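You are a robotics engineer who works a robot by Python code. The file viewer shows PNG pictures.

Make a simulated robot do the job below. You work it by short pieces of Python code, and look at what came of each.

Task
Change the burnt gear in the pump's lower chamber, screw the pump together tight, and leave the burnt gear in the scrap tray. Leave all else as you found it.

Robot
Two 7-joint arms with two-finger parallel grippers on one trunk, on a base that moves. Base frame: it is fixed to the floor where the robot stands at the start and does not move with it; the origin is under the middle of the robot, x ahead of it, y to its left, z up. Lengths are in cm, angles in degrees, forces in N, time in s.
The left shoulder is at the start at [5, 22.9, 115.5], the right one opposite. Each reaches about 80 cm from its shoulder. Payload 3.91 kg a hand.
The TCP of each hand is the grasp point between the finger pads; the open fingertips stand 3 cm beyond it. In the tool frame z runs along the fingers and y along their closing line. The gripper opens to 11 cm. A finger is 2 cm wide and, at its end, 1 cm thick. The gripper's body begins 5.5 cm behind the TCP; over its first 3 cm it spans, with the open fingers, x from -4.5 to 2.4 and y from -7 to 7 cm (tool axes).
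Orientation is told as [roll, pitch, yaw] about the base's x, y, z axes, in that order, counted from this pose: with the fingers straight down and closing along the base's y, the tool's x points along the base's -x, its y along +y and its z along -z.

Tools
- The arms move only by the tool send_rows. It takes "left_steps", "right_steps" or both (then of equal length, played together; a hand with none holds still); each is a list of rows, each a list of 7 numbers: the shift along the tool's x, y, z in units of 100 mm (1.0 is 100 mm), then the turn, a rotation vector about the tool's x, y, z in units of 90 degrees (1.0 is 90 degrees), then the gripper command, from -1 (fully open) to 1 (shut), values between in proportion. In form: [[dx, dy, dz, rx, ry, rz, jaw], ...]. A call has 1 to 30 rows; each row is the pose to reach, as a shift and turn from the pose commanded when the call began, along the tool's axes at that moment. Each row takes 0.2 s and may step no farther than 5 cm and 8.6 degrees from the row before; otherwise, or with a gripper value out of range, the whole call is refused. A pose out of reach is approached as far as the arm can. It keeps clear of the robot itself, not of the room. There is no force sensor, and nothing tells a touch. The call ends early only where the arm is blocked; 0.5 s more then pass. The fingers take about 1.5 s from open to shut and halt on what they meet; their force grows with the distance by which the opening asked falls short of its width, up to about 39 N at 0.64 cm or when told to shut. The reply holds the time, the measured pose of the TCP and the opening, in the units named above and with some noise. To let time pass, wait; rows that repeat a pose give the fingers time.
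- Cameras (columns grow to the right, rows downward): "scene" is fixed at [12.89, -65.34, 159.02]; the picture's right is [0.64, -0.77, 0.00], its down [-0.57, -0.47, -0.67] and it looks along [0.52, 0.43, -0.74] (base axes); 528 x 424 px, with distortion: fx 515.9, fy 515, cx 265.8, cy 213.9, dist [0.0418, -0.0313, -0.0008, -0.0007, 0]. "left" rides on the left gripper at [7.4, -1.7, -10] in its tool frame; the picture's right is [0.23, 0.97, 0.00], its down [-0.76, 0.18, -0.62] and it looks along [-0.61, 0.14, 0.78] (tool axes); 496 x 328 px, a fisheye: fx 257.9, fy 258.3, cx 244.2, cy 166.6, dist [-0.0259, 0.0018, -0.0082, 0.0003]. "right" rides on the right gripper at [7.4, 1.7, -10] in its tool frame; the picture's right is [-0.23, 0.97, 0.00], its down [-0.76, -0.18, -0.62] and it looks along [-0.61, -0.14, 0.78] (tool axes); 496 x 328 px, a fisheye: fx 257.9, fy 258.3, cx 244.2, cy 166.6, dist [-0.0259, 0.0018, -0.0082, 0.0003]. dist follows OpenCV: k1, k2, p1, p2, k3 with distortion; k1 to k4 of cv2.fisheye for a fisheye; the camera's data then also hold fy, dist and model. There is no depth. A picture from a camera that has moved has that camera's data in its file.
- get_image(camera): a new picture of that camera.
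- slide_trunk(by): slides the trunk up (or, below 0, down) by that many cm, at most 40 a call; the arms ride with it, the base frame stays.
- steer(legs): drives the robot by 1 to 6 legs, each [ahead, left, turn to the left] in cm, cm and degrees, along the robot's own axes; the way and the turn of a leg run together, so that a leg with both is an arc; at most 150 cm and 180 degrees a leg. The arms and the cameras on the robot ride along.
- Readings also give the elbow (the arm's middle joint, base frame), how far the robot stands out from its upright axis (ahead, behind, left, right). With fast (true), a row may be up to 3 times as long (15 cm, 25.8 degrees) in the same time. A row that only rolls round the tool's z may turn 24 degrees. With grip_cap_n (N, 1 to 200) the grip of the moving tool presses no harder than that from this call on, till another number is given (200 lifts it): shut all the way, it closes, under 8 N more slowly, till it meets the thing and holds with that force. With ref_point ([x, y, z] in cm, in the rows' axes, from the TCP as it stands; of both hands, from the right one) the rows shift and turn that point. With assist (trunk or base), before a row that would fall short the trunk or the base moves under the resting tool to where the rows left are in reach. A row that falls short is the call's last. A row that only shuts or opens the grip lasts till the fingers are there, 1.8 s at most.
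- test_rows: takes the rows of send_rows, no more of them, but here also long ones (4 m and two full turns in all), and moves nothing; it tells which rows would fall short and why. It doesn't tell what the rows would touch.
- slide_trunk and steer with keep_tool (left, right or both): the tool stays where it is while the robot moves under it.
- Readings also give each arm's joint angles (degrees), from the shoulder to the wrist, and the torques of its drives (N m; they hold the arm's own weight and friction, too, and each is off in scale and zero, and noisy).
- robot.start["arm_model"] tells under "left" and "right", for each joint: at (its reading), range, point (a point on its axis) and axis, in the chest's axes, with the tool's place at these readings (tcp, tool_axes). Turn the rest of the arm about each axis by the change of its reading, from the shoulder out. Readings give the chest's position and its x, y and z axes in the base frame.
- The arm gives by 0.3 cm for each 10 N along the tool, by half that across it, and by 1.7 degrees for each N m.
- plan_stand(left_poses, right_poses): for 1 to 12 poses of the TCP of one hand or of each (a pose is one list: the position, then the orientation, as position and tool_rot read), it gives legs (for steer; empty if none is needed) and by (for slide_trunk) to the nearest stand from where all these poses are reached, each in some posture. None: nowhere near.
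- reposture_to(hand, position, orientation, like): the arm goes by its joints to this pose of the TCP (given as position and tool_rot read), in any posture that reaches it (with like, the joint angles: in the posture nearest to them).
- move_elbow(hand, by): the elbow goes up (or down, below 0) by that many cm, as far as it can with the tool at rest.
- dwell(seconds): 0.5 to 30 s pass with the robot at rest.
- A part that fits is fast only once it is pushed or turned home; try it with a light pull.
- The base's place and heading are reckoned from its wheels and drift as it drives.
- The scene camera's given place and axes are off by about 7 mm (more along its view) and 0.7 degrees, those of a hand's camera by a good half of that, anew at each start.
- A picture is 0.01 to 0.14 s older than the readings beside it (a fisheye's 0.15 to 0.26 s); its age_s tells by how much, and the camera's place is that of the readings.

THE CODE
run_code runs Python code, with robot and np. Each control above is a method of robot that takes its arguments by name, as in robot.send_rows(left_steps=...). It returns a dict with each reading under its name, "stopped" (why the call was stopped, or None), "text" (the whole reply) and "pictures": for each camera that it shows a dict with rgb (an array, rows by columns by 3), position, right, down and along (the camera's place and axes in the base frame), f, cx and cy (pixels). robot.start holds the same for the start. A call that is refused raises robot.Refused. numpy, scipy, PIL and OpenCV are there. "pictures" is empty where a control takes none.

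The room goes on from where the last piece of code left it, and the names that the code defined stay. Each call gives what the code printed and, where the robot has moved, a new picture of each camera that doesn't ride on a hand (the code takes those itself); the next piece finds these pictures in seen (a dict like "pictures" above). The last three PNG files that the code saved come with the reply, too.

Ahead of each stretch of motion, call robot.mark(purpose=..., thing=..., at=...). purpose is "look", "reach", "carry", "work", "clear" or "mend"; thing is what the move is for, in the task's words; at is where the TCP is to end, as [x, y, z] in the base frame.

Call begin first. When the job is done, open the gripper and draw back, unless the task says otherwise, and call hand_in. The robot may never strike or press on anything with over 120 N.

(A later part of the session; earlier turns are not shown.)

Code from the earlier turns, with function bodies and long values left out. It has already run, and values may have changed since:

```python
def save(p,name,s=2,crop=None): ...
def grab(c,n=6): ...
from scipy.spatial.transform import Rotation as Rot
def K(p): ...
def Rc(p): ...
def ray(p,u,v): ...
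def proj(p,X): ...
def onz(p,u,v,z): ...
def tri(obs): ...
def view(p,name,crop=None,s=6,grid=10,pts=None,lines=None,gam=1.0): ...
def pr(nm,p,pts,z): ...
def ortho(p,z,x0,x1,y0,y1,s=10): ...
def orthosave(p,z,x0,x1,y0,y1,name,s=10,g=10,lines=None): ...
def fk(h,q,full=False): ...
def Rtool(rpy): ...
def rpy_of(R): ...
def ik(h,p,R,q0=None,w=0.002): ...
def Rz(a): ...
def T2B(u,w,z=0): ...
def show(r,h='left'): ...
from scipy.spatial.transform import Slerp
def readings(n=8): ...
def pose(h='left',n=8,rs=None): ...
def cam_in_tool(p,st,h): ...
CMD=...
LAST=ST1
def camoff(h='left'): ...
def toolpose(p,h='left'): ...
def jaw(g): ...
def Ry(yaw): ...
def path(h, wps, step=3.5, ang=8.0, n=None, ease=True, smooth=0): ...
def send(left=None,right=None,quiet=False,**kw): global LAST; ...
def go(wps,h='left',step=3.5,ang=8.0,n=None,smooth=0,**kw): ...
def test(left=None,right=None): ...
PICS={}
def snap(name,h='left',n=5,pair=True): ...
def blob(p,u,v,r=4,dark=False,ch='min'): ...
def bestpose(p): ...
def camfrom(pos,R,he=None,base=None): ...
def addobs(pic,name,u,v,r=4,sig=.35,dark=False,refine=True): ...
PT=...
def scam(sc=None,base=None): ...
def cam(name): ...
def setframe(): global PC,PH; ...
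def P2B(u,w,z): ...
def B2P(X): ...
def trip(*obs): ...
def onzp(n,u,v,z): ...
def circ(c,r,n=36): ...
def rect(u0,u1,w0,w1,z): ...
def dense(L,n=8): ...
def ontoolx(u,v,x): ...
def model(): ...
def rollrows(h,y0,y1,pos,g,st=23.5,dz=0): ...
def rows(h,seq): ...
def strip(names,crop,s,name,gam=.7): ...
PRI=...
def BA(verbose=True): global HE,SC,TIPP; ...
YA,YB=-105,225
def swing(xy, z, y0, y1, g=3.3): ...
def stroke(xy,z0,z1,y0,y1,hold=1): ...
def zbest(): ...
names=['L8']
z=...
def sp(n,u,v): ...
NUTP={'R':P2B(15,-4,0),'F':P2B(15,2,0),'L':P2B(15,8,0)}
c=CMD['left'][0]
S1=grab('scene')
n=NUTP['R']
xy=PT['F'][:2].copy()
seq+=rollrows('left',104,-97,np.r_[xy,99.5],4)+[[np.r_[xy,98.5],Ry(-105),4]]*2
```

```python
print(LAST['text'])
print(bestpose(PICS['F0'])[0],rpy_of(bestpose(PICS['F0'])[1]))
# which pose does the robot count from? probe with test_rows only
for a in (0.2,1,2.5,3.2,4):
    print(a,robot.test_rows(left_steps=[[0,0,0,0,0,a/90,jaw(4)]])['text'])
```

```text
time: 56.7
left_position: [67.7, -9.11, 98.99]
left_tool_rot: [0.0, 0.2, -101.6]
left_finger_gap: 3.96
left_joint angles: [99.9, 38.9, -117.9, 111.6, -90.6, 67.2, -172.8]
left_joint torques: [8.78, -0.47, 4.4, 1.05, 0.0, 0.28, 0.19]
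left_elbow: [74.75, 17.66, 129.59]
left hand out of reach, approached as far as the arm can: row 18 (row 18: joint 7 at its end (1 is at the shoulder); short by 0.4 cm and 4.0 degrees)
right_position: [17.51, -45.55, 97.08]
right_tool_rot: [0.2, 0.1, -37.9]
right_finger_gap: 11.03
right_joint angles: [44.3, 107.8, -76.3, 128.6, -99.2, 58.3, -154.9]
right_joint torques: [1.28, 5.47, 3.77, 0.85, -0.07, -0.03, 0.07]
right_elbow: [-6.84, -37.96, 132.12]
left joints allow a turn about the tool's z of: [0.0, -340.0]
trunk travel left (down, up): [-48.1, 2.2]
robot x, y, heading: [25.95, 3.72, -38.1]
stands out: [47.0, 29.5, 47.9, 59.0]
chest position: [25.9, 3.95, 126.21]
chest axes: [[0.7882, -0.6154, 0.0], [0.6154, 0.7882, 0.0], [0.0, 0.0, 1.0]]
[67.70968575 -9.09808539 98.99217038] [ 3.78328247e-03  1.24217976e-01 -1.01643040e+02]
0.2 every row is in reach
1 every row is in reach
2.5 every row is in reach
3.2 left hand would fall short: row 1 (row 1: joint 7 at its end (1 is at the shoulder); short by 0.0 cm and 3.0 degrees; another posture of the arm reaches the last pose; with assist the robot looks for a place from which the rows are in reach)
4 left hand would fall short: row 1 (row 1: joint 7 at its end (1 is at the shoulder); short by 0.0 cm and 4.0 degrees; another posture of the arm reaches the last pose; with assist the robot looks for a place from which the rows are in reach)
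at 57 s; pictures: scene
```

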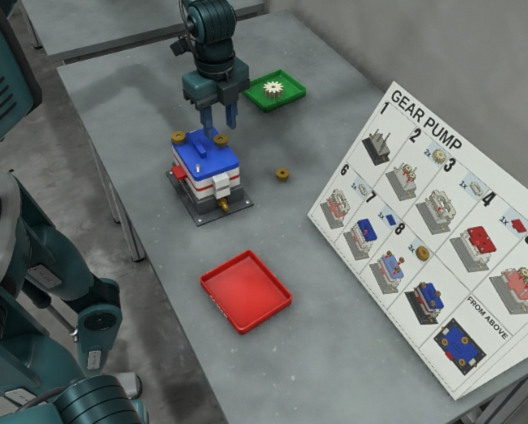

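```python
CMD['left']=[np.r_[xy,98.93],Ry(-101.1),4.0]
def send(left=None,right=None,quiet=False,**kw):
    global LAST
    seqs={k:v for k,v in (('left',left),('right',right)) if v}
    N=len(next(iter(seqs.values()))); nc=int(np.ceil(N/30)); sz=int(np.ceil(N/nc))
    for i in range(0,N,sz):
        r=robot.send_rows(**{h+'_steps':rows(h,s[i:i+sz]) for h,s in seqs.items()},**kw); LAST=r
        for h,s in seqs.items(): CMD[h]=list(s[i:i+sz][-1])
        if r['stopped'] or 'out of reach' in r['text'] or 'short' in r['text']:
            print('STOPPED',r['text']); raise RuntimeError('stopped')
    if not quiet:
        for h in seqs: show(r,h)
    return r
YA,YB=-93,237
go([(np.r_[xy,96.25],YA,3.6)],step=1.4)
test(stroke(xy,96.25,96.35,YA,YB))
snap('F1'); view(cam('F1'),'b.png',(160,70,340,220),5,pts=[PT[k] for k in PT])
```

```text
None t 57.4 [67.7, -9.4, 96.21] [-0.1, 0.1, -93.4] gap 3.56 q [96.2, 37.7, -118.9, 109.4, -93.7, 64.9, -164.1] tq [8.93, -0.67, 4.2, 1.75, 0.06, 0.17, 0.19] chest 126.19
every row is in reach
F1 tool [67.77 -9.34 96.2 ] [ 2.00e-02  1.10e-01 -9.33e+01] cmd [67.68 -9.09 96.25] [  0.   0. -93.]
at 57 s; pictures: scene, b.png
```

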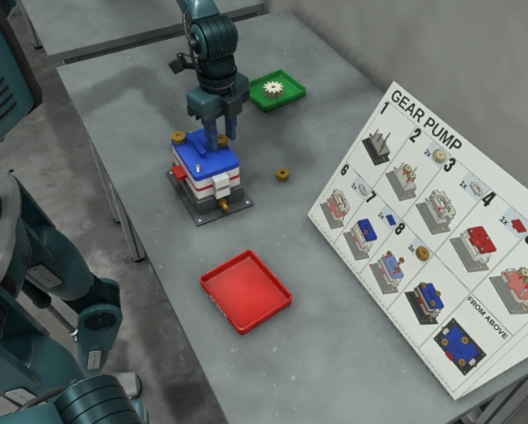

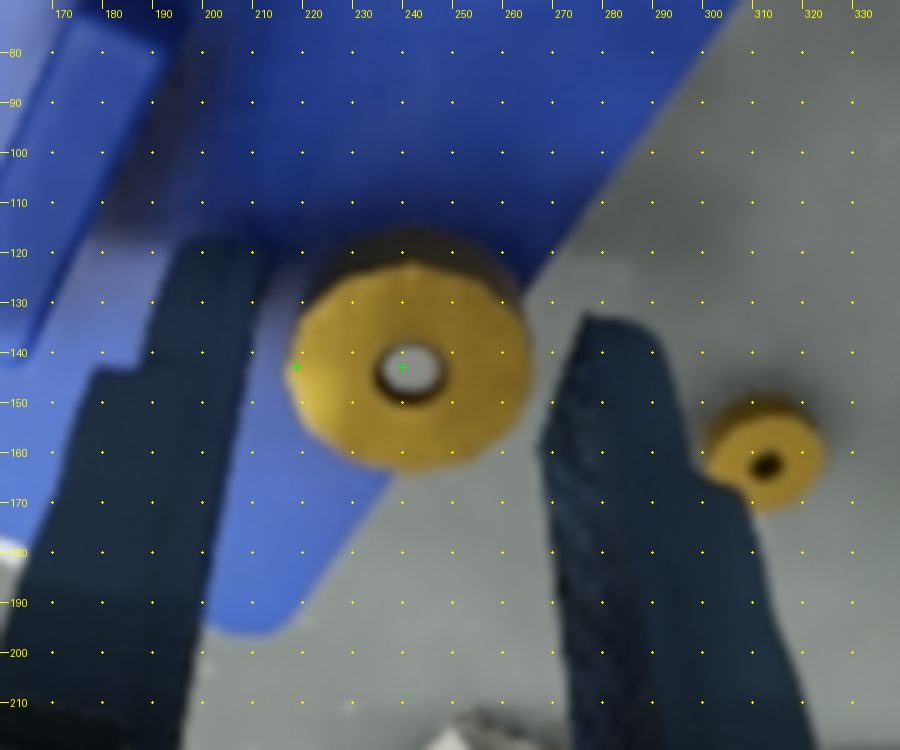

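```python
CMD['left'][0]=CMD['left'][0]+[0.03,-0.2,0]
robot.mark(purpose='work',thing='second thumb nut',at=[*xy,97])
def unscrew(xy,YA,YB,tag,pre=[]):
    z=96.25
    for k in range(4):
        if k: send(swing(xy,z,YB,YA),quiet=True)
        send((pre if k==0 else [])+stroke(xy,z,z+.12,YA,YB,hold=0)); z+=.1; snap(tag+'s%d'%k)
    send(swing(xy,z,YB,YB-210),quiet=True)
    send(stroke(xy,z,z+.5,YB-210,YB)); snap(tag+'s4'); print('rise',zbest()-z)
    strip([tag+'s%d'%k for k in range(5)],(210,110,272,172),5,'b.png')
unscrew(xy,YA,YB,'F',pre=[[np.r_[xy,96.25],Ry(YA),3.3]])
```

```text
None t 61.6 [67.66, -9.11, 96.14] [0.1, 0.2, -123.3] gap 2.51 q [89.5, 40.9, -109.6, 110.6, -97.8, 71.7, 165.7] tq [9.32, 0.52, 5.18, 3.03, 0.46, 0.67, 0.29] chest 125.87
Fs0 tool [67.71 -9.08 96.1 ] [ 5.0000e-02  1.8000e-01 -1.2322e+02] cmd [67.68 -9.09 96.37] [   0.    0. -123.]
None t 69.7 [67.8, -9.0, 96.54] [0.2, 0.3, -123.2] gap 2.67 q [89.3, 41.1, -109.0, 110.7, -97.8, 72.2, 165.6] tq [7.92, -0.63, 4.54, 3.71, 0.5, 0.17, 0.26] chest 125.93
Fs1 tool [67.81 -8.98 96.39] [ 1.2000e-01  3.0000e-01 -1.2332e+02] cmd [67.68 -9.09 96.47] [   0.    0. -123.]
None t 77.7 [67.67, -9.02, 96.63] [0.2, 0.2, -123.1] gap 2.64 q [89.1, 41.2, -109.1, 110.6, -98.0, 71.9, 165.6] tq [8.1, -0.59, 4.49, 4.03, 0.56, -0.23, 0.27] chest 126.26
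Fs2 tool [67.73 -9.04 96.64] [ 2.3000e-01  2.0000e-02 -1.2311e+02] cmd [67.68 -9.09 96.57] [   0.    0. -123.]
None t 85.8 [67.67, -9.05, 96.78] [0.2, 0.1, -123.4] gap 2.51 q [90.1, 40.9, -110.2, 110.6, -97.5, 71.2, 165.7] tq [8.31, 0.1, 3.84, 3.95, 0.4, 0.58, 0.3] chest 126.17
Fs3 tool [67.84 -9.08 96.69] [ 2.8000e-01  1.2000e-01 -1.2323e+02] cmd [67.68 -9.09 96.67] [   0.    0. -123.]
None t 91.9 [67.62, -9.09, 97.22] [0.4, 0.0, -123.2] gap 2.66 q [91.3, 41.0, -110.5, 111.4, -97.0, 71.3, 166.3] tq [8.05, -0.31, 3.38, 2.26, 0.64, 1.08, 0.24] chest 126.11
Fs4 tool [67.76 -9.04 97.13] [ 5.3000e-01  2.0000e-02 -1.2309e+02] cmd [67.68 -9.09 97.15] [   0.    0. -123.]
rise 0.5513076282738041
at 92 s; pictures: scene, b.png
```

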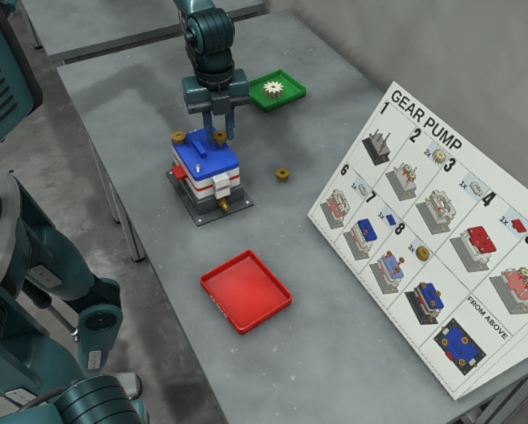

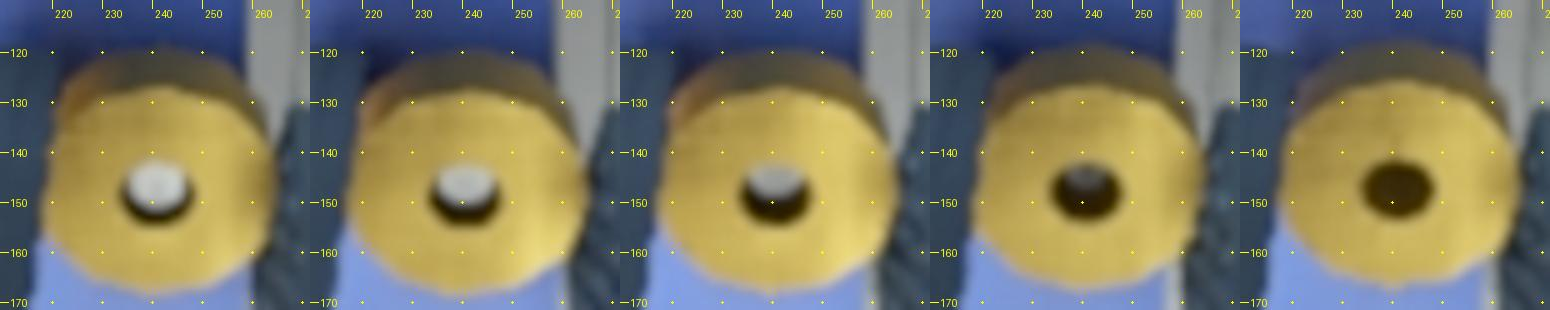

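```python
n=NUTP['F']; c=CMD['left'][0]
robot.mark(purpose='carry',thing='second thumb nut',at=list(n+[0,0,85.5]))
seq=path('left',[(c+[0,0,1.5],237,0,.8),(c+[0,0,3.0],230,0,2),(n+[0,0,98],195,0),(n+[0,0,87],165,0),(n+[0,0,85.55],165,0,.6)],smooth=1)
send(seq)
robot.mark(purpose='reach',thing='third thumb nut',at=[*PT['L'][:2],96.25])
send([[n+[0,0,85.55],Ry(165),4.0]]); snap('N3')
xy=PT['L'][:2].copy(); YA,YB=-95,235
seq=path('left',[(n+[0,0,88],165,4,2.5),(n+[0,0,98],141,4),(np.r_[xy,99.5],101,4)],smooth=1)
seq+=rollrows('left',101,YA+8,np.r_[xy,99.5],4)+[[np.r_[xy,98.2],Ry(YA),4]]*2
test(seq); send(seq); snap('T0')
view(cam('N3'),'a.png',(160,70,340,220),5); view(cam('T0'),'b.png',s=3,grid=20,pts=[PT[k] for k in PT])
```

```text
None t 95.1 [78.95, -11.32, 85.57] [0.1, 0.3, 164.8] gap 2.66 q [77.9, 32.3, -111.6, 74.7, -93.4, 60.3, 68.1] tq [11.02, 0.96, 3.49, 1.46, -0.11, 0.12, 0.27] chest 125.93
None t 95.6 [78.96, -11.3, 85.57] [0.1, 0.3, 164.8] gap 4.05 q [77.9, 32.3, -111.6, 74.8, -93.4, 60.2, 68.2] tq [10.74, 0.34, 3.78, 1.28, -0.02, 0.09, 0.23] chest 125.92
N3 tool [ 79.13 -11.22  85.49] [7.0000e-02 2.7000e-01 1.6475e+02] cmd [ 79.04 -11.38  85.55] [  0.   0. 165.]
every row is in reach
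None t 99.8 [63.16, -2.17, 98.17] [0.2, -0.1, -95.6] gap 4.05 q [102.0, 48.0, -123.0, 129.4, -99.5, 66.5, -156.5] tq [7.24, -1.33, 3.49, 2.82, -0.05, 0.24, 0.22] chest 126.13
T0 tool [62.96 -2.33 98.27] [ 1.100e-01 -4.000e-02 -9.556e+01] cmd [62.99 -2.36 98.2 ] [  0.   0. -95.]
at 100 s; pictures: scene, a.png, b.png
```

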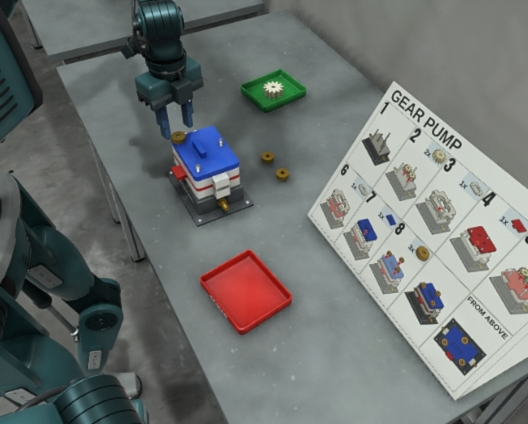

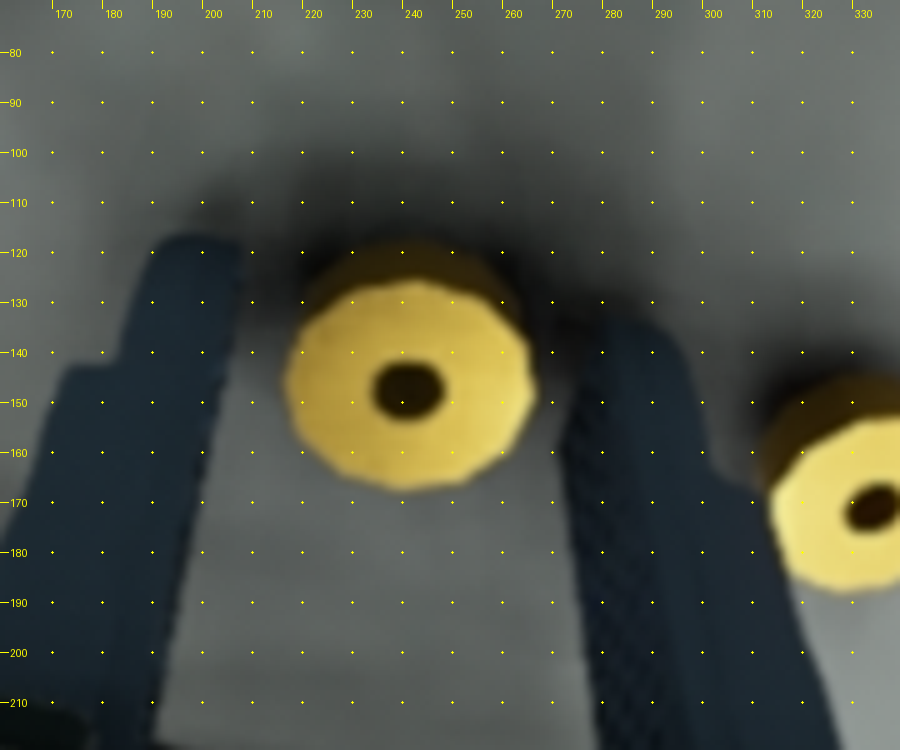

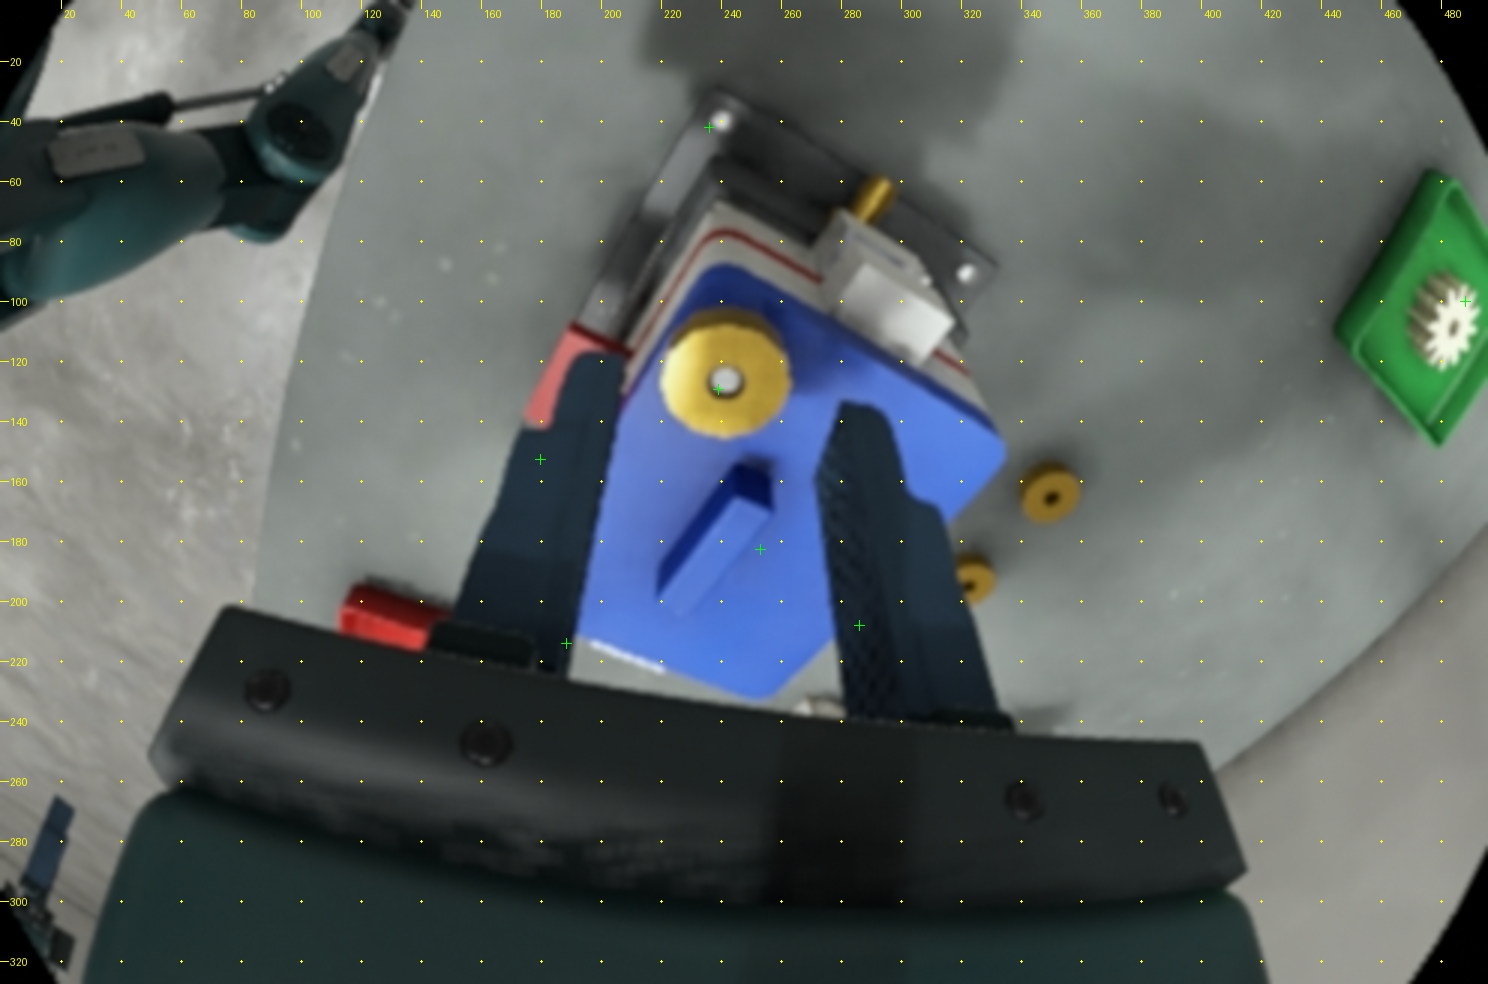

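```python
PT['s4']=P2B(5.19,7.54,82.6); PT['nR']=NUTP['R']+[0,0,83.5]; PT['nF']=NUTP['F']+[0,0,83.5]
PRI.update(T0=[.07,.07,.15,.06,.06,1.],F0=[.07,.07,.2,.06,.06,1.5],F1=[.07,.07,.15,.06,.06,1.],N1=[.07,.07,.15,.06,.06,.3])
addobs('T0','L',241.3,126.5,6); addobs('T0','s2',240,39.7,4.5); addobs('T0','s4',321.7,90.5,4); addobs('T0','G',484,108.7,3,dark=True,sig=.6); addobs('T0','nF',350,165.5,4,dark=True,sig=.5)
addobs('F0','L',162.3,20.3,6); addobs('F0','F',241.8,120.3,5.5); addobs('F0','R',133.3,143.3,4,sig=.6); addobs('F0','s4',287.7,12.3,5); addobs('F0','nR',318.5,140.7,4,dark=True,sig=.5)
addobs('F1','F',241.7,143.3,6); addobs('F1','nR',313,162.7,4.5,dark=True,sig=.5)
addobs('N1','s3',253,206.7,5); addobs('N1','s4',102.7,176.7,4.5)
addobs('N2','nR',241.3,144.3,refine=False); addobs('N3','nF',241.2,147.6,refine=False); addobs('N3','nR',334.3,171.2,refine=False,sig=.5)
BA()
```

```text
L1 {'F': [-0.1, 0.0], 's3': [0.1, -0.1], 'G': [-0.1, 0.0]} [-0.   -0.09 -0.01 -0.    0.   -0.37]
L2 {'R': [-0.0, -0.2], 'F': [0.2, 0.1], 'L': [0.0, 0.0], 's1': [-0.1, -0.0], 's3': [0.0, -0.1], 's2': [-0.0, 0.2]} [-0.13  0.05  0.02  0.01  0.   -0.1 ]
L3 {'R': [-0.1, 0.0], 'F': [0.0, 0.1], 'L': [-0.0, -0.0], 's1': [0.1, 0.0], 's3': [-0.0, -0.0], 'G': [-0.0, -0.1]} [ 0.01  0.02  0.05  0.    0.   -0.71]
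S0 {'s1': [0.0, -0.0], 's2': [0.0, 0.1], 's3': [-0.1, -0.0], 'R': [-0.1, 0.1], 'L': [0.1, -0.1], 'F': [0.1, -0.2], 'G': [-0.2, 0.1]} 
L4 {'R': [-0.0, -0.1], 'F': [-0.0, 0.0], 's1': [0.1, 0.0]} [-0.    0.02 -0.01 -0.   -0.    2.1 ]
L5 {'R': [0.3, 0.1], 's1': [-0.0, -0.0], 'F': [-0.1, -0.0]} [ 0.07 -0.01 -0.01  0.    0.    0.  ]
L6 {'s1': [-0.0, 0.0], 's3': [-0.0, 0.0], 'F': [0.0, -0.3]} [ 0.01 -0.01 -0.01  0.   -0.   -1.38]
L7 {'F': [0.1, -0.1], 'R': [-0.6, 0.0]} [-0.    0.05  0.01  0.   -0.   -3.23]
T0 {'L': [-0.2, 0.1], 's2': [-0.1, -0.0], 's4': [0.2, -0.0], 'G': [0.2, -0.0], 'nF': [-0.0, 0.1]} [-0.09 -0.03  0.33  0.   -0.01  2.17]
F0 {'L': [0.1, -0.1], 'F': [-0.0, 0.1], 'R': [0.0, 0.3], 's4': [-0.2, 0.0], 'nR': [0.1, -0.0]} [ 0.   -0.07  0.15 -0.01  0.01 -0.28]
F1 {'F': [-0.0, -0.0], 'nR': [-0.0, 0.0]} [-0.03  0.   -0.03 -0.    0.   -0.44]
N1 {'s3': [0.1, -0.0], 's4': [0.0, -0.0]} [ 0.01 -0.04 -0.07 -0.   -0.    0.09]
N2 {'nR': [-0.0, 0.1]} [-0.02  0.    0.01  0.    0.   -0.  ]
N3 {'nF': [-0.0, -0.0], 'nR': [0.0, -0.2]} [ 0.02  0.   -0.02  0.   -0.    0.01]
cost 19.559193836875203 HE [ 0.61  0.03  0.19  0.   -0.22  0.04] [0.06 0.04 0.09 0.14 0.12 0.14] SC [ 1.67 -0.   -0.51  0.46  0.1   0.76] tip [0.94 2.99 0.1 ]
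[64.37 -7.86  0.  ] -21.07
F [67.73 -9.08 93.96] [0.03 0.03 0.09] [3.570e+00 7.000e-02 9.396e+01]
R [ 59.72 -10.95  93.97] [0.03 0.03 0.08] [-3.23 -4.56 93.97]
L [63.03 -2.34 93.94] [0.04 0.05 0.09] [-3.23  4.67 93.94]
s1 [ 56.79 -13.09  82.65] [0.04 0.04 0.13] [-5.19 -7.61 82.65]
s2 [62.27  1.09 82.62] [0.06 0.06 0.15] [-5.18  7.6  82.62]
s3 [ 66.47 -16.81  82.64] [0.05 0.04 0.13] [ 5.18 -7.6  82.64]
G [98.84  3.59 84.07] [0.33 0.17 0.27] [28.05 23.08 84.07]
s4 [71.96 -2.6  82.57] [0.06 0.05 0.14] [ 5.19  7.63 82.57]
nR [ 77.12 -17.12  83.46] [0.06 0.04 0.1 ] [15.23 -4.06 83.46]
nF [ 79.03 -11.35  83.44] [0.07 0.05 0.12] [14.94  2.02 83.44]
at 100 s; pictures: none, as the robot has not moved
```

```python
xy=PT['L'][:2]+[-0.03,-0.03]
robot.mark(purpose='work',thing='third thumb nut',at=[*xy,97])
pre=path('left',[(np.r_[xy,96.25],YA,3.5)],step=1.0)
test(pre+stroke(xy,96.25,96.35,YA,YB))
unscrew(xy,YA,YB,'T',pre=pre)
```

```text
every row is in reach
None t 104.7 [63.11, -2.24, 96.35] [0.2, 0.2, -125.1] gap 2.5 q [77.5, 52.8, -99.2, 128.1, -108.2, 80.0, 170.5] tq [6.62, 1.42, 3.17, 4.14, 0.34, 0.5, 0.29] chest 125.96
Ts0 tool [63.08 -2.23 96.32] [ 9.0000e-02  2.8000e-01 -1.2506e+02] cmd [63.   -2.37 96.37] [   0.    0. -125.]
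None t 112.6 [63.05, -2.31, 96.58] [0.1, -0.1, -125.1] gap 2.65 q [77.5, 52.9, -99.3, 128.1, -108.2, 79.6, 170.3] tq [7.07, 2.64, 3.51, 3.51, -0.03, 1.01, 0.27] chest 126.0
Ts1 tool [63.02 -2.27 96.45] [ 1.5000e-01 -8.0000e-02 -1.2519e+02] cmd [63.   -2.37 96.47] [   0.    0. -125.]
None t 120.8 [63.06, -2.27, 96.69] [0.1, 0.1, -125.4] gap 2.64 q [77.7, 52.9, -99.3, 128.1, -108.0, 79.9, 170.0] tq [7.59, 0.44, 4.07, 3.41, -0.11, 0.19, 0.11] chest 126.05
Ts2 tool [63.11 -2.24 96.61] [ 1.4000e-01  8.0000e-02 -1.2535e+02] cmd [63.   -2.37 96.57] [   0.    0. -125.]
None t 128.9 [63.06, -2.24, 96.68] [0.1, 0.2, -125.3] gap 2.49 q [77.5, 52.9, -99.2, 128.2, -108.2, 80.1, 170.3] tq [6.73, 1.22, 2.84, 4.59, 0.51, 0.75, 0.3] chest 126.23
Ts3 tool [63.05 -2.32 96.68] [   0.23    0.18 -125.24] cmd [63.   -2.37 96.67] [   0.    0. -125.]
None t 135.2 [62.87, -2.47, 97.37] [-0.1, -0.1, -125.2] gap 2.64 q [79.3, 52.7, -99.6, 128.4, -106.5, 79.9, 170.4] tq [7.79, 1.8, 3.78, 1.76, -0.44, 1.14, 0.29] chest 126.15
Ts4 tool [62.91 -2.5  97.34] [  -0.15   -0.16 -125.19] cmd [63.   -2.37 97.15] [   0.    0. -125.]
rise 0.7007555290445566
at 135 s; pictures: scene, b.png
```

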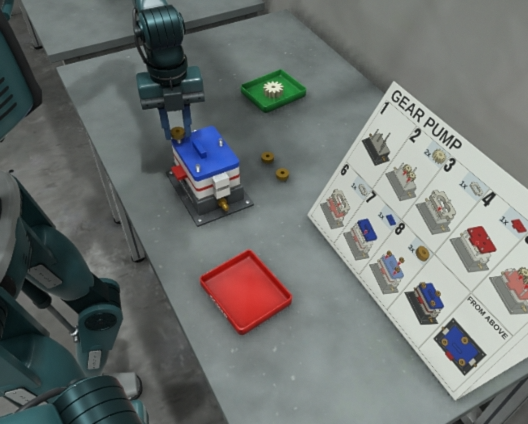

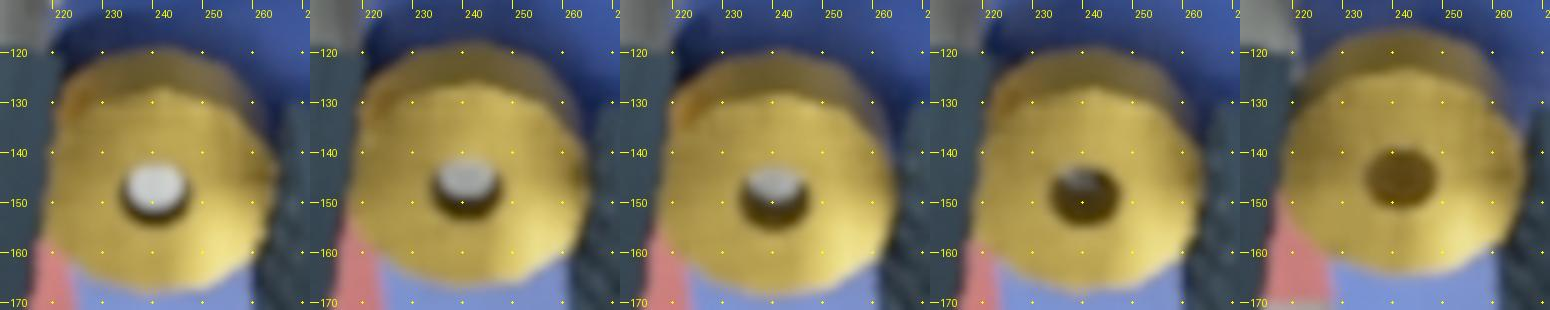

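```python
def easeout(seq,fr=(.55,.85,.97,1,1)):
    # replace the last step by a slowing approach
    a=seq[-2] if len(seq)>1 else CMD['left']; b=seq[-1]; sl=Slerp([0,1],Rot.from_matrix([a[1],b[1]]))
    return seq[:-1]+[[a[0]+(b[0]-a[0])*f,sl(f).as_matrix(),b[2]] for f in fr]
n=NUTP['L']; c=CMD['left'][0]
robot.mark(purpose='carry',thing='third thumb nut',at=list(n+[0,0,85.7]))
seq=path('left',[(c+[0,0,1.5],235,0,.8),(c+[0,0,3.0],228,0,2),(n+[0,0,98],185,0),(n+[0,0,87.2],160,0),(n+[0,0,85.75],160,0,.6)],smooth=1)
send(seq)
YP=PH+90
robot.mark(purpose='reach',thing='blue cover',at=list(P2B(-.95,.08,95.9)))
send([[n+[0,0,85.75],Ry(160),4.0]]); snap('N4')
seq=path('left',[(n+[0,0,88],160,4,2.5),(n+[0,0,98],130,4),(P2B(1,1,101),YP+8,3.2),(P2B(-.95,.08,99.5),YP,3.2)],smooth=1)
send(easeout(seq)); snap('C0')
view(cam('N4'),'a.png',(160,70,360,220),5); view(cam('C0'),'b.png',(100,10,380,240),5,pts=[PT[k] for k in PT])
```

```text
None t 138.3 [81.13, -5.88, 85.82] [-0.1, 0.1, 159.6] gap 2.64 q [72.0, 42.7, -101.7, 79.7, -99.9, 64.3, 58.1] tq [10.12, 1.76, 4.26, 2.65, 0.08, 0.13, 0.25] chest 125.97
None t 138.8 [81.14, -5.88, 85.83] [-0.1, 0.1, 159.6] gap 3.91 q [72.0, 42.7, -101.7, 79.7, -99.9, 64.3, 58.1] tq [10.08, 1.39, 3.58, 2.76, 0.09, 0.18, 0.25] chest 125.97
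N4 tool [81.32 -5.8  85.84] [-1.200e-01  1.200e-01  1.595e+02] cmd [81.18 -5.77 85.75] [  0.   0. 160.]
None t 142.3 [63.54, -7.35, 99.45] [-0.2, 0.0, 68.8] gap 3.22 q [87.8, 43.6, -102.2, 121.4, -99.0, 79.2, 5.6] tq [8.23, -0.71, 3.89, 2.12, 0.03, 0.06, 0.17] chest 125.75
C0 tool [63.59 -7.33 99.47] [-3.400e-01  2.000e-02  6.887e+01] cmd [63.51 -7.44 99.5 ] [ 0.    0.   68.93]
at 142 s; pictures: scene, a.png, b.png
```

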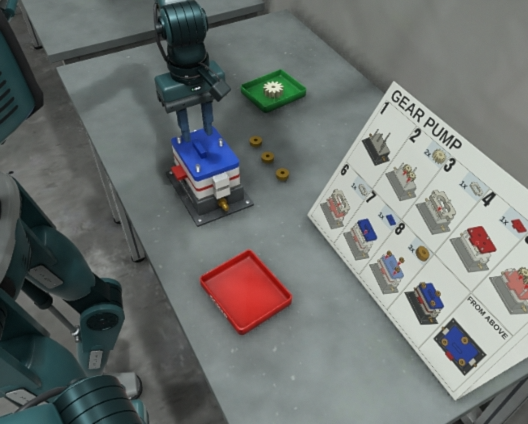

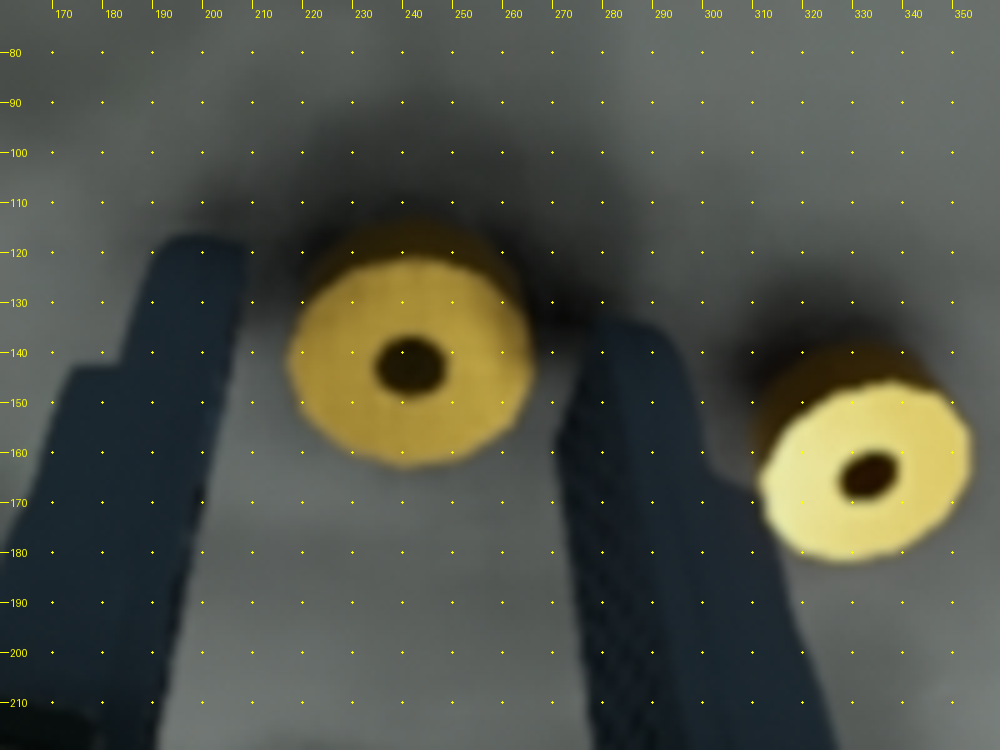

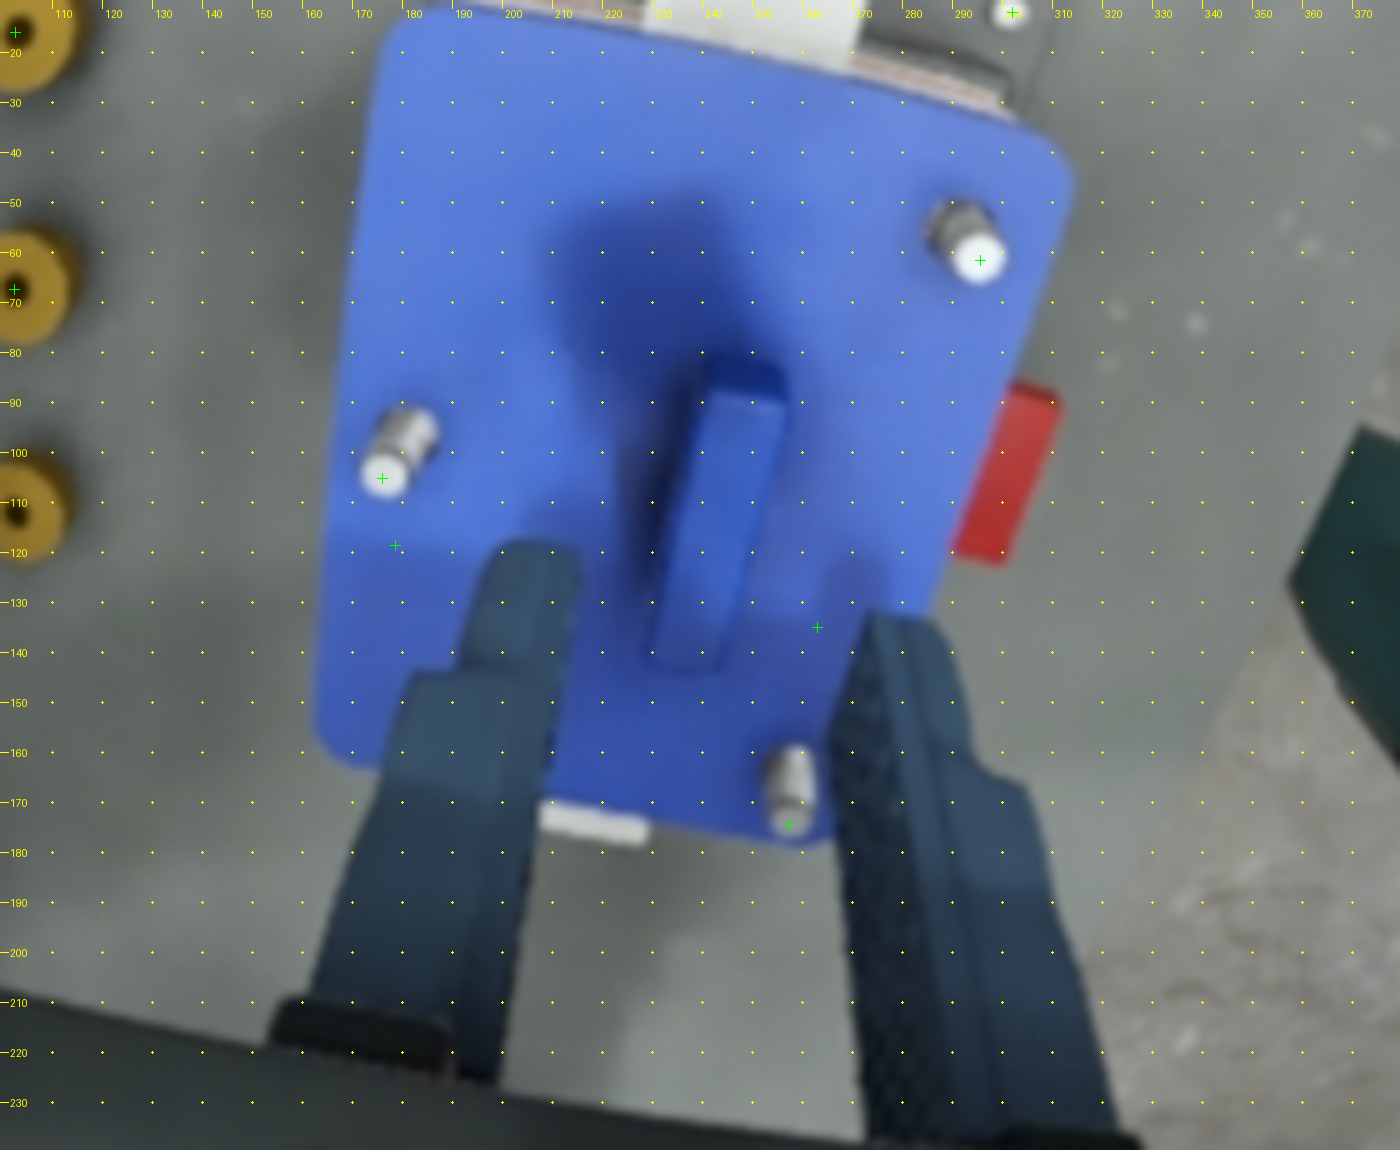

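```python
PT['nL']=NUTP['L']+[0,0,83.45]
addobs('C0','R',295.5,61.2,refine=False); addobs('C0','F',176.4,104.5,refine=False); addobs('C0','L',257.5,173.8,refine=False,sig=.5); addobs('C0','s1',301.5,11.5,5)
addobs('C0','nR',103,15.8,4.5,dark=True); addobs('C0','nF',102.7,67.5,4.5,dark=True); addobs('C0','nL',102.8,112,4.5,dark=True)
addobs('N4','nL',241.6,142.8,refine=False); addobs('N4','nF',333.3,164.6,refine=False)
BA(False); YP=PH+90
for uv in [(241.3,87.3),(256.7,90),(229.5,141.5),(243,143.7)]: print(onzp('C0',*uv,94.14))
for uv in [(174,30),(168,80),(163,145),(200,10.8),(250,20.5),(290,30),(311,60),(292,118),(175,163.5),(240,175.7)]: print(onzp('C0',*uv,92.55))
```

```text
cost 22.040998967216325 HE [ 0.58  0.06  0.21 -0.06 -0.15 -0.03] [0.05 0.03 0.08 0.11 0.1  0.1 ] SC [ 1.66  0.05 -0.45  0.52  0.07  0.76] tip [0.94 2.99 0.09]
[64.37 -7.87  0.  ] -21.1
F [67.72 -9.09 93.94] [0.03 0.02 0.08] [3.560e+00 7.000e-02 9.394e+01]
R [ 59.72 -10.95  93.95] [0.02 0.03 0.08] [-3.23 -4.55 93.95]
L [63.04 -2.36 93.91] [0.03 0.04 0.09] [-3.23  4.66 93.91]
s1 [ 56.8  -13.1   82.59] [0.03 0.03 0.11] [-5.18 -7.6  82.59]
s2 [62.27  1.08 82.57] [0.05 0.06 0.14] [-5.18  7.59 82.57]
s3 [ 66.47 -16.82  82.62] [0.05 0.04 0.12] [ 5.18 -7.59 82.62]
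G [98.83  3.55 84.04] [0.3  0.16 0.25] [28.04 23.06 84.04]
s4 [71.96 -2.62 82.54] [0.05 0.04 0.13] [ 5.19  7.63 82.54]
nR [ 77.1  -17.12  83.42] [0.04 0.04 0.09] [15.2  -4.05 83.42]
nF [ 79.04 -11.37  83.42] [0.04 0.03 0.09] [14.94  2.01 83.42]
nL [81.32 -5.87 83.42] [0.05 0.04 0.1 ] [15.1   7.97 83.42]
[-0.41 -2.08 94.14]
[-1.38 -2.12 94.14]
[-0.49  2.06 94.14]
[-1.46  2.02 94.14]
[ 4.67 -4.68 92.55]
[ 4.63 -1.05 92.55]
[ 4.62  4.57 92.55]
[ 3.21 -6.21 92.55]
[-0.   -6.18 92.55]
[-2.62 -6.23 92.55]
[-4.58 -4.65 92.55]
[-4.690e+00 -3.000e-02  9.255e+01]
[ 3.49  6.25 92.55]
[-2.16  6.29 92.55]
at 142 s; pictures: none, as the robot has not moved
```

```python
GC=P2B(-.93,0,95.9)
go([(GC+[0,0,1],YP,2.6,2),(GC,YP,2.4,.6)],quiet=True)
send([[GC,Ry(YP),0]]); snap('C1')
robot.mark(purpose='carry',thing='blue cover',at=list(P2B(-5.93,24,86.3)))
send(easeout(path('left',[(GC+[0,0,1.6],YP,0,.55),(GC+[0,0,3.2],YP,0,.8)]),(.7,.95,1,1))); snap('C2'); PICS['S2']=grab('scene')
view(cam('C1'),'a.png',(100,10,380,240),4); view(cam('C2'),'b.png',(100,10,380,240),4,pts=[PT[k] for k in 'RLF']); view(cam('S2'),'c.png',(155,90,275,230),8)
```

```text
None t 144.2 [63.51, -7.32, 96.03] [-0.3, -0.1, 68.8] gap 1.15 q [83.7, 42.5, -104.4, 119.2, -103.8, 76.2, 5.8] tq [8.03, 0.23, 3.64, 3.67, 0.03, 0.05, 0.24] chest 125.75
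C1 tool [63.58 -7.37 95.96] [-2.400e-01 -4.000e-02  6.887e+01] cmd [63.5  -7.53 95.9 ] [ 0.   0.  68.9]
None t 145.9 [63.49, -7.29, 99.14] [-0.3, -0.1, 68.8] gap 1.11 q [86.5, 43.4, -102.5, 120.9, -100.2, 78.7, 5.6] tq [8.62, 0.34, 5.02, 2.87, 0.02, 0.13, 0.2] chest 126.28
C2 tool [63.62 -7.4  99.16] [-2.40e-01 -1.00e-02  6.88e+01] cmd [63.5  -7.53 99.1 ] [ 0.   0.  68.9]
at 146 s; pictures: scene, a.png, b.png, c.png
```

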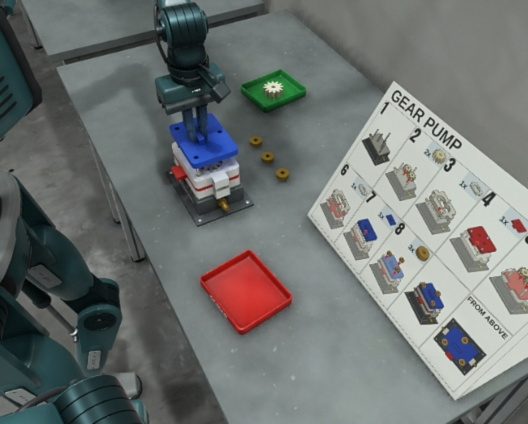

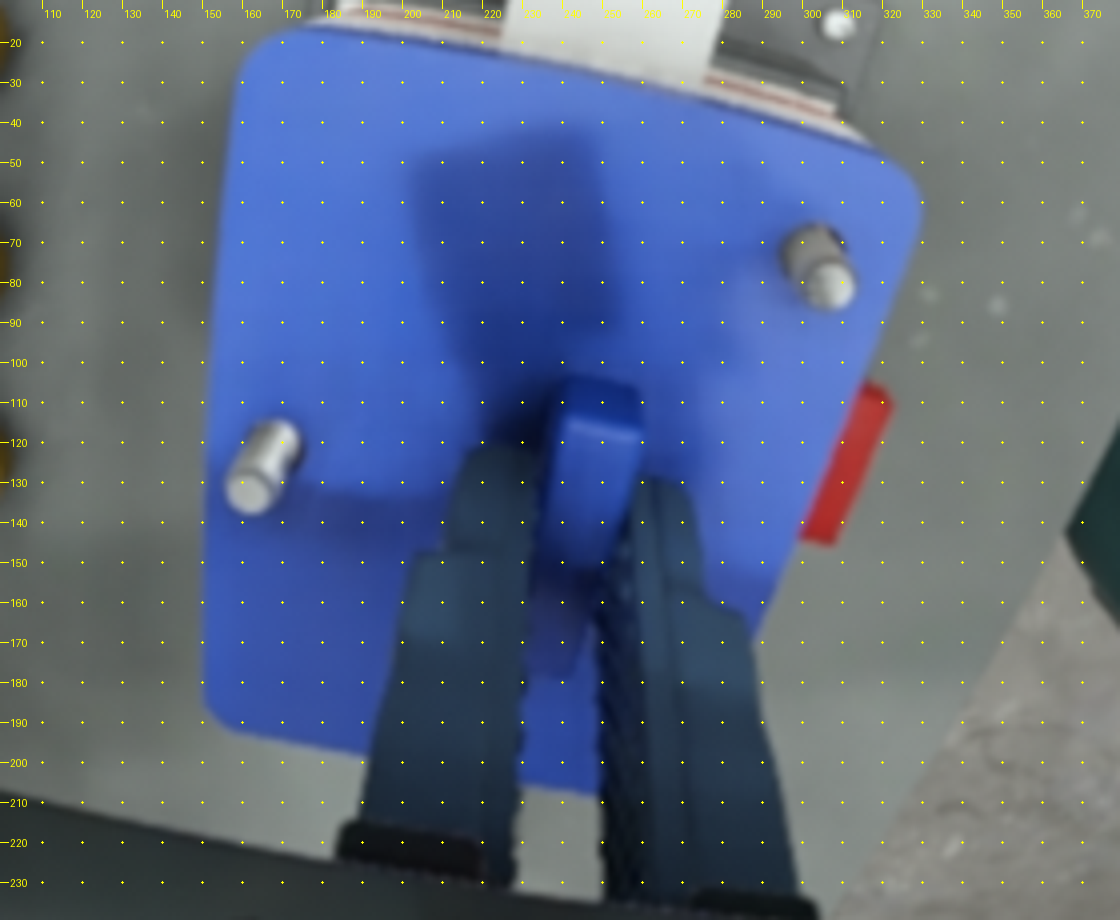

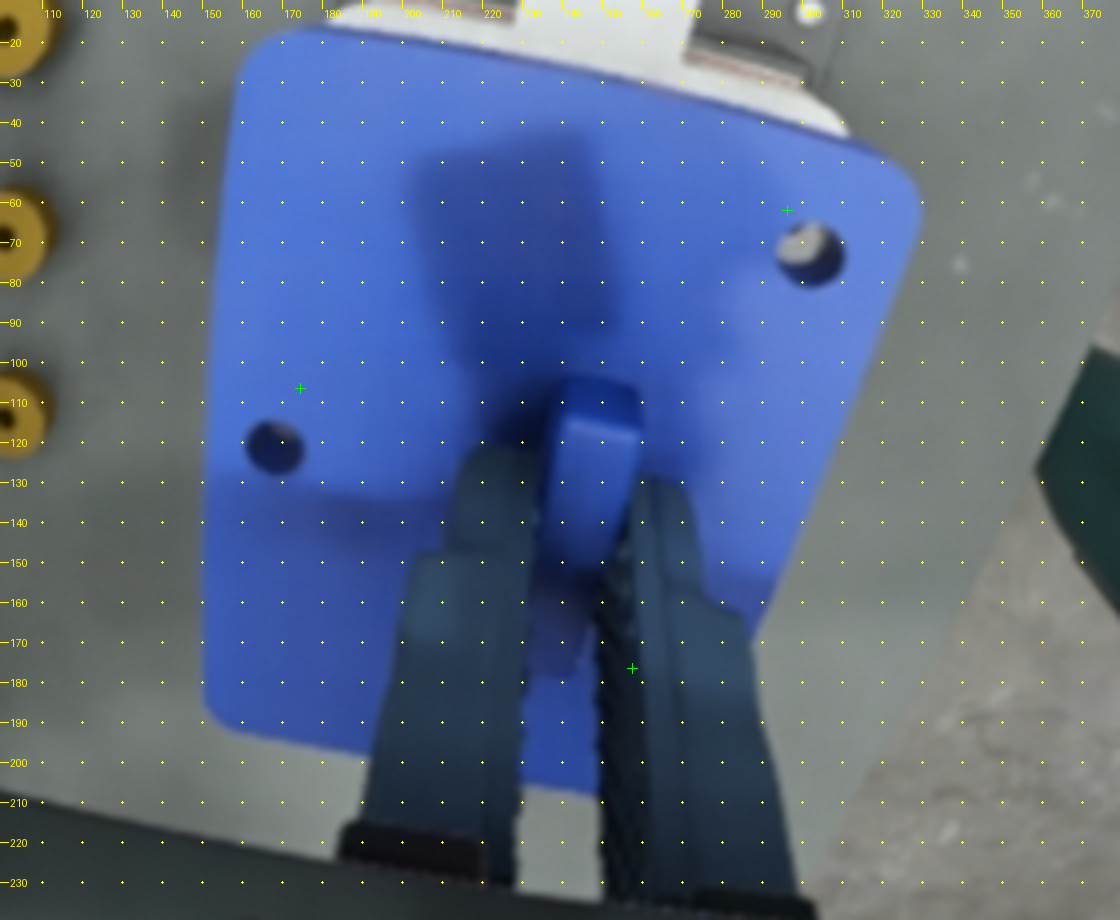

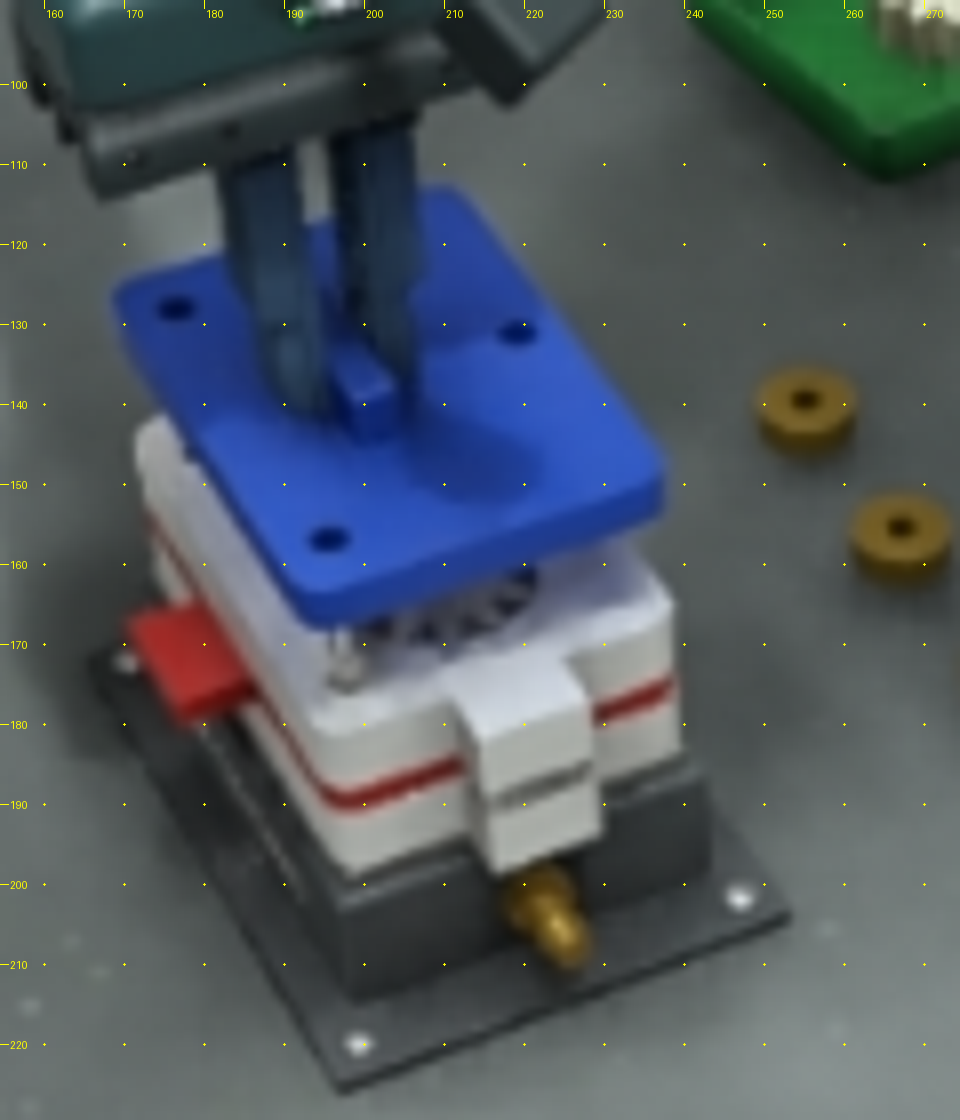

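```python
def hold(n): return [list(CMD['left'])]*n
PCV=P2B(-5.93,24,0)
seq=path('left',[(GC+[0,0,4.5],YP,0,1.5),(P2B(-4.5,17,100),YP,0,3),(PCV+[0,0,95],YP,0,3),(PCV+[0,0,87.6],YP,0,2.5),(PCV+[0,0,86.3],YP,0,.5)],smooth=2)
test(seq); send(seq); snap('C3')
view(cam('C3'),'a.png',(100,10,380,240),4)
```

```text
every row is in reach
None t 149.4 [67.85, 16.73, 86.52] [-0.3, -0.1, 68.8] gap 1.11 q [68.5, 84.6, -115.8, 125.0, -123.8, 54.5, -21.1] tq [3.35, 2.23, 2.03, 4.67, -0.1, 0.16, 0.36] chest 126.19
C3 tool [67.92 16.52 86.45] [-2.600e-01 -6.000e-02  6.873e+01] cmd [67.48 16.66 86.3 ] [ 0.   0.  68.9]
at 149 s; pictures: scene, a.png
```

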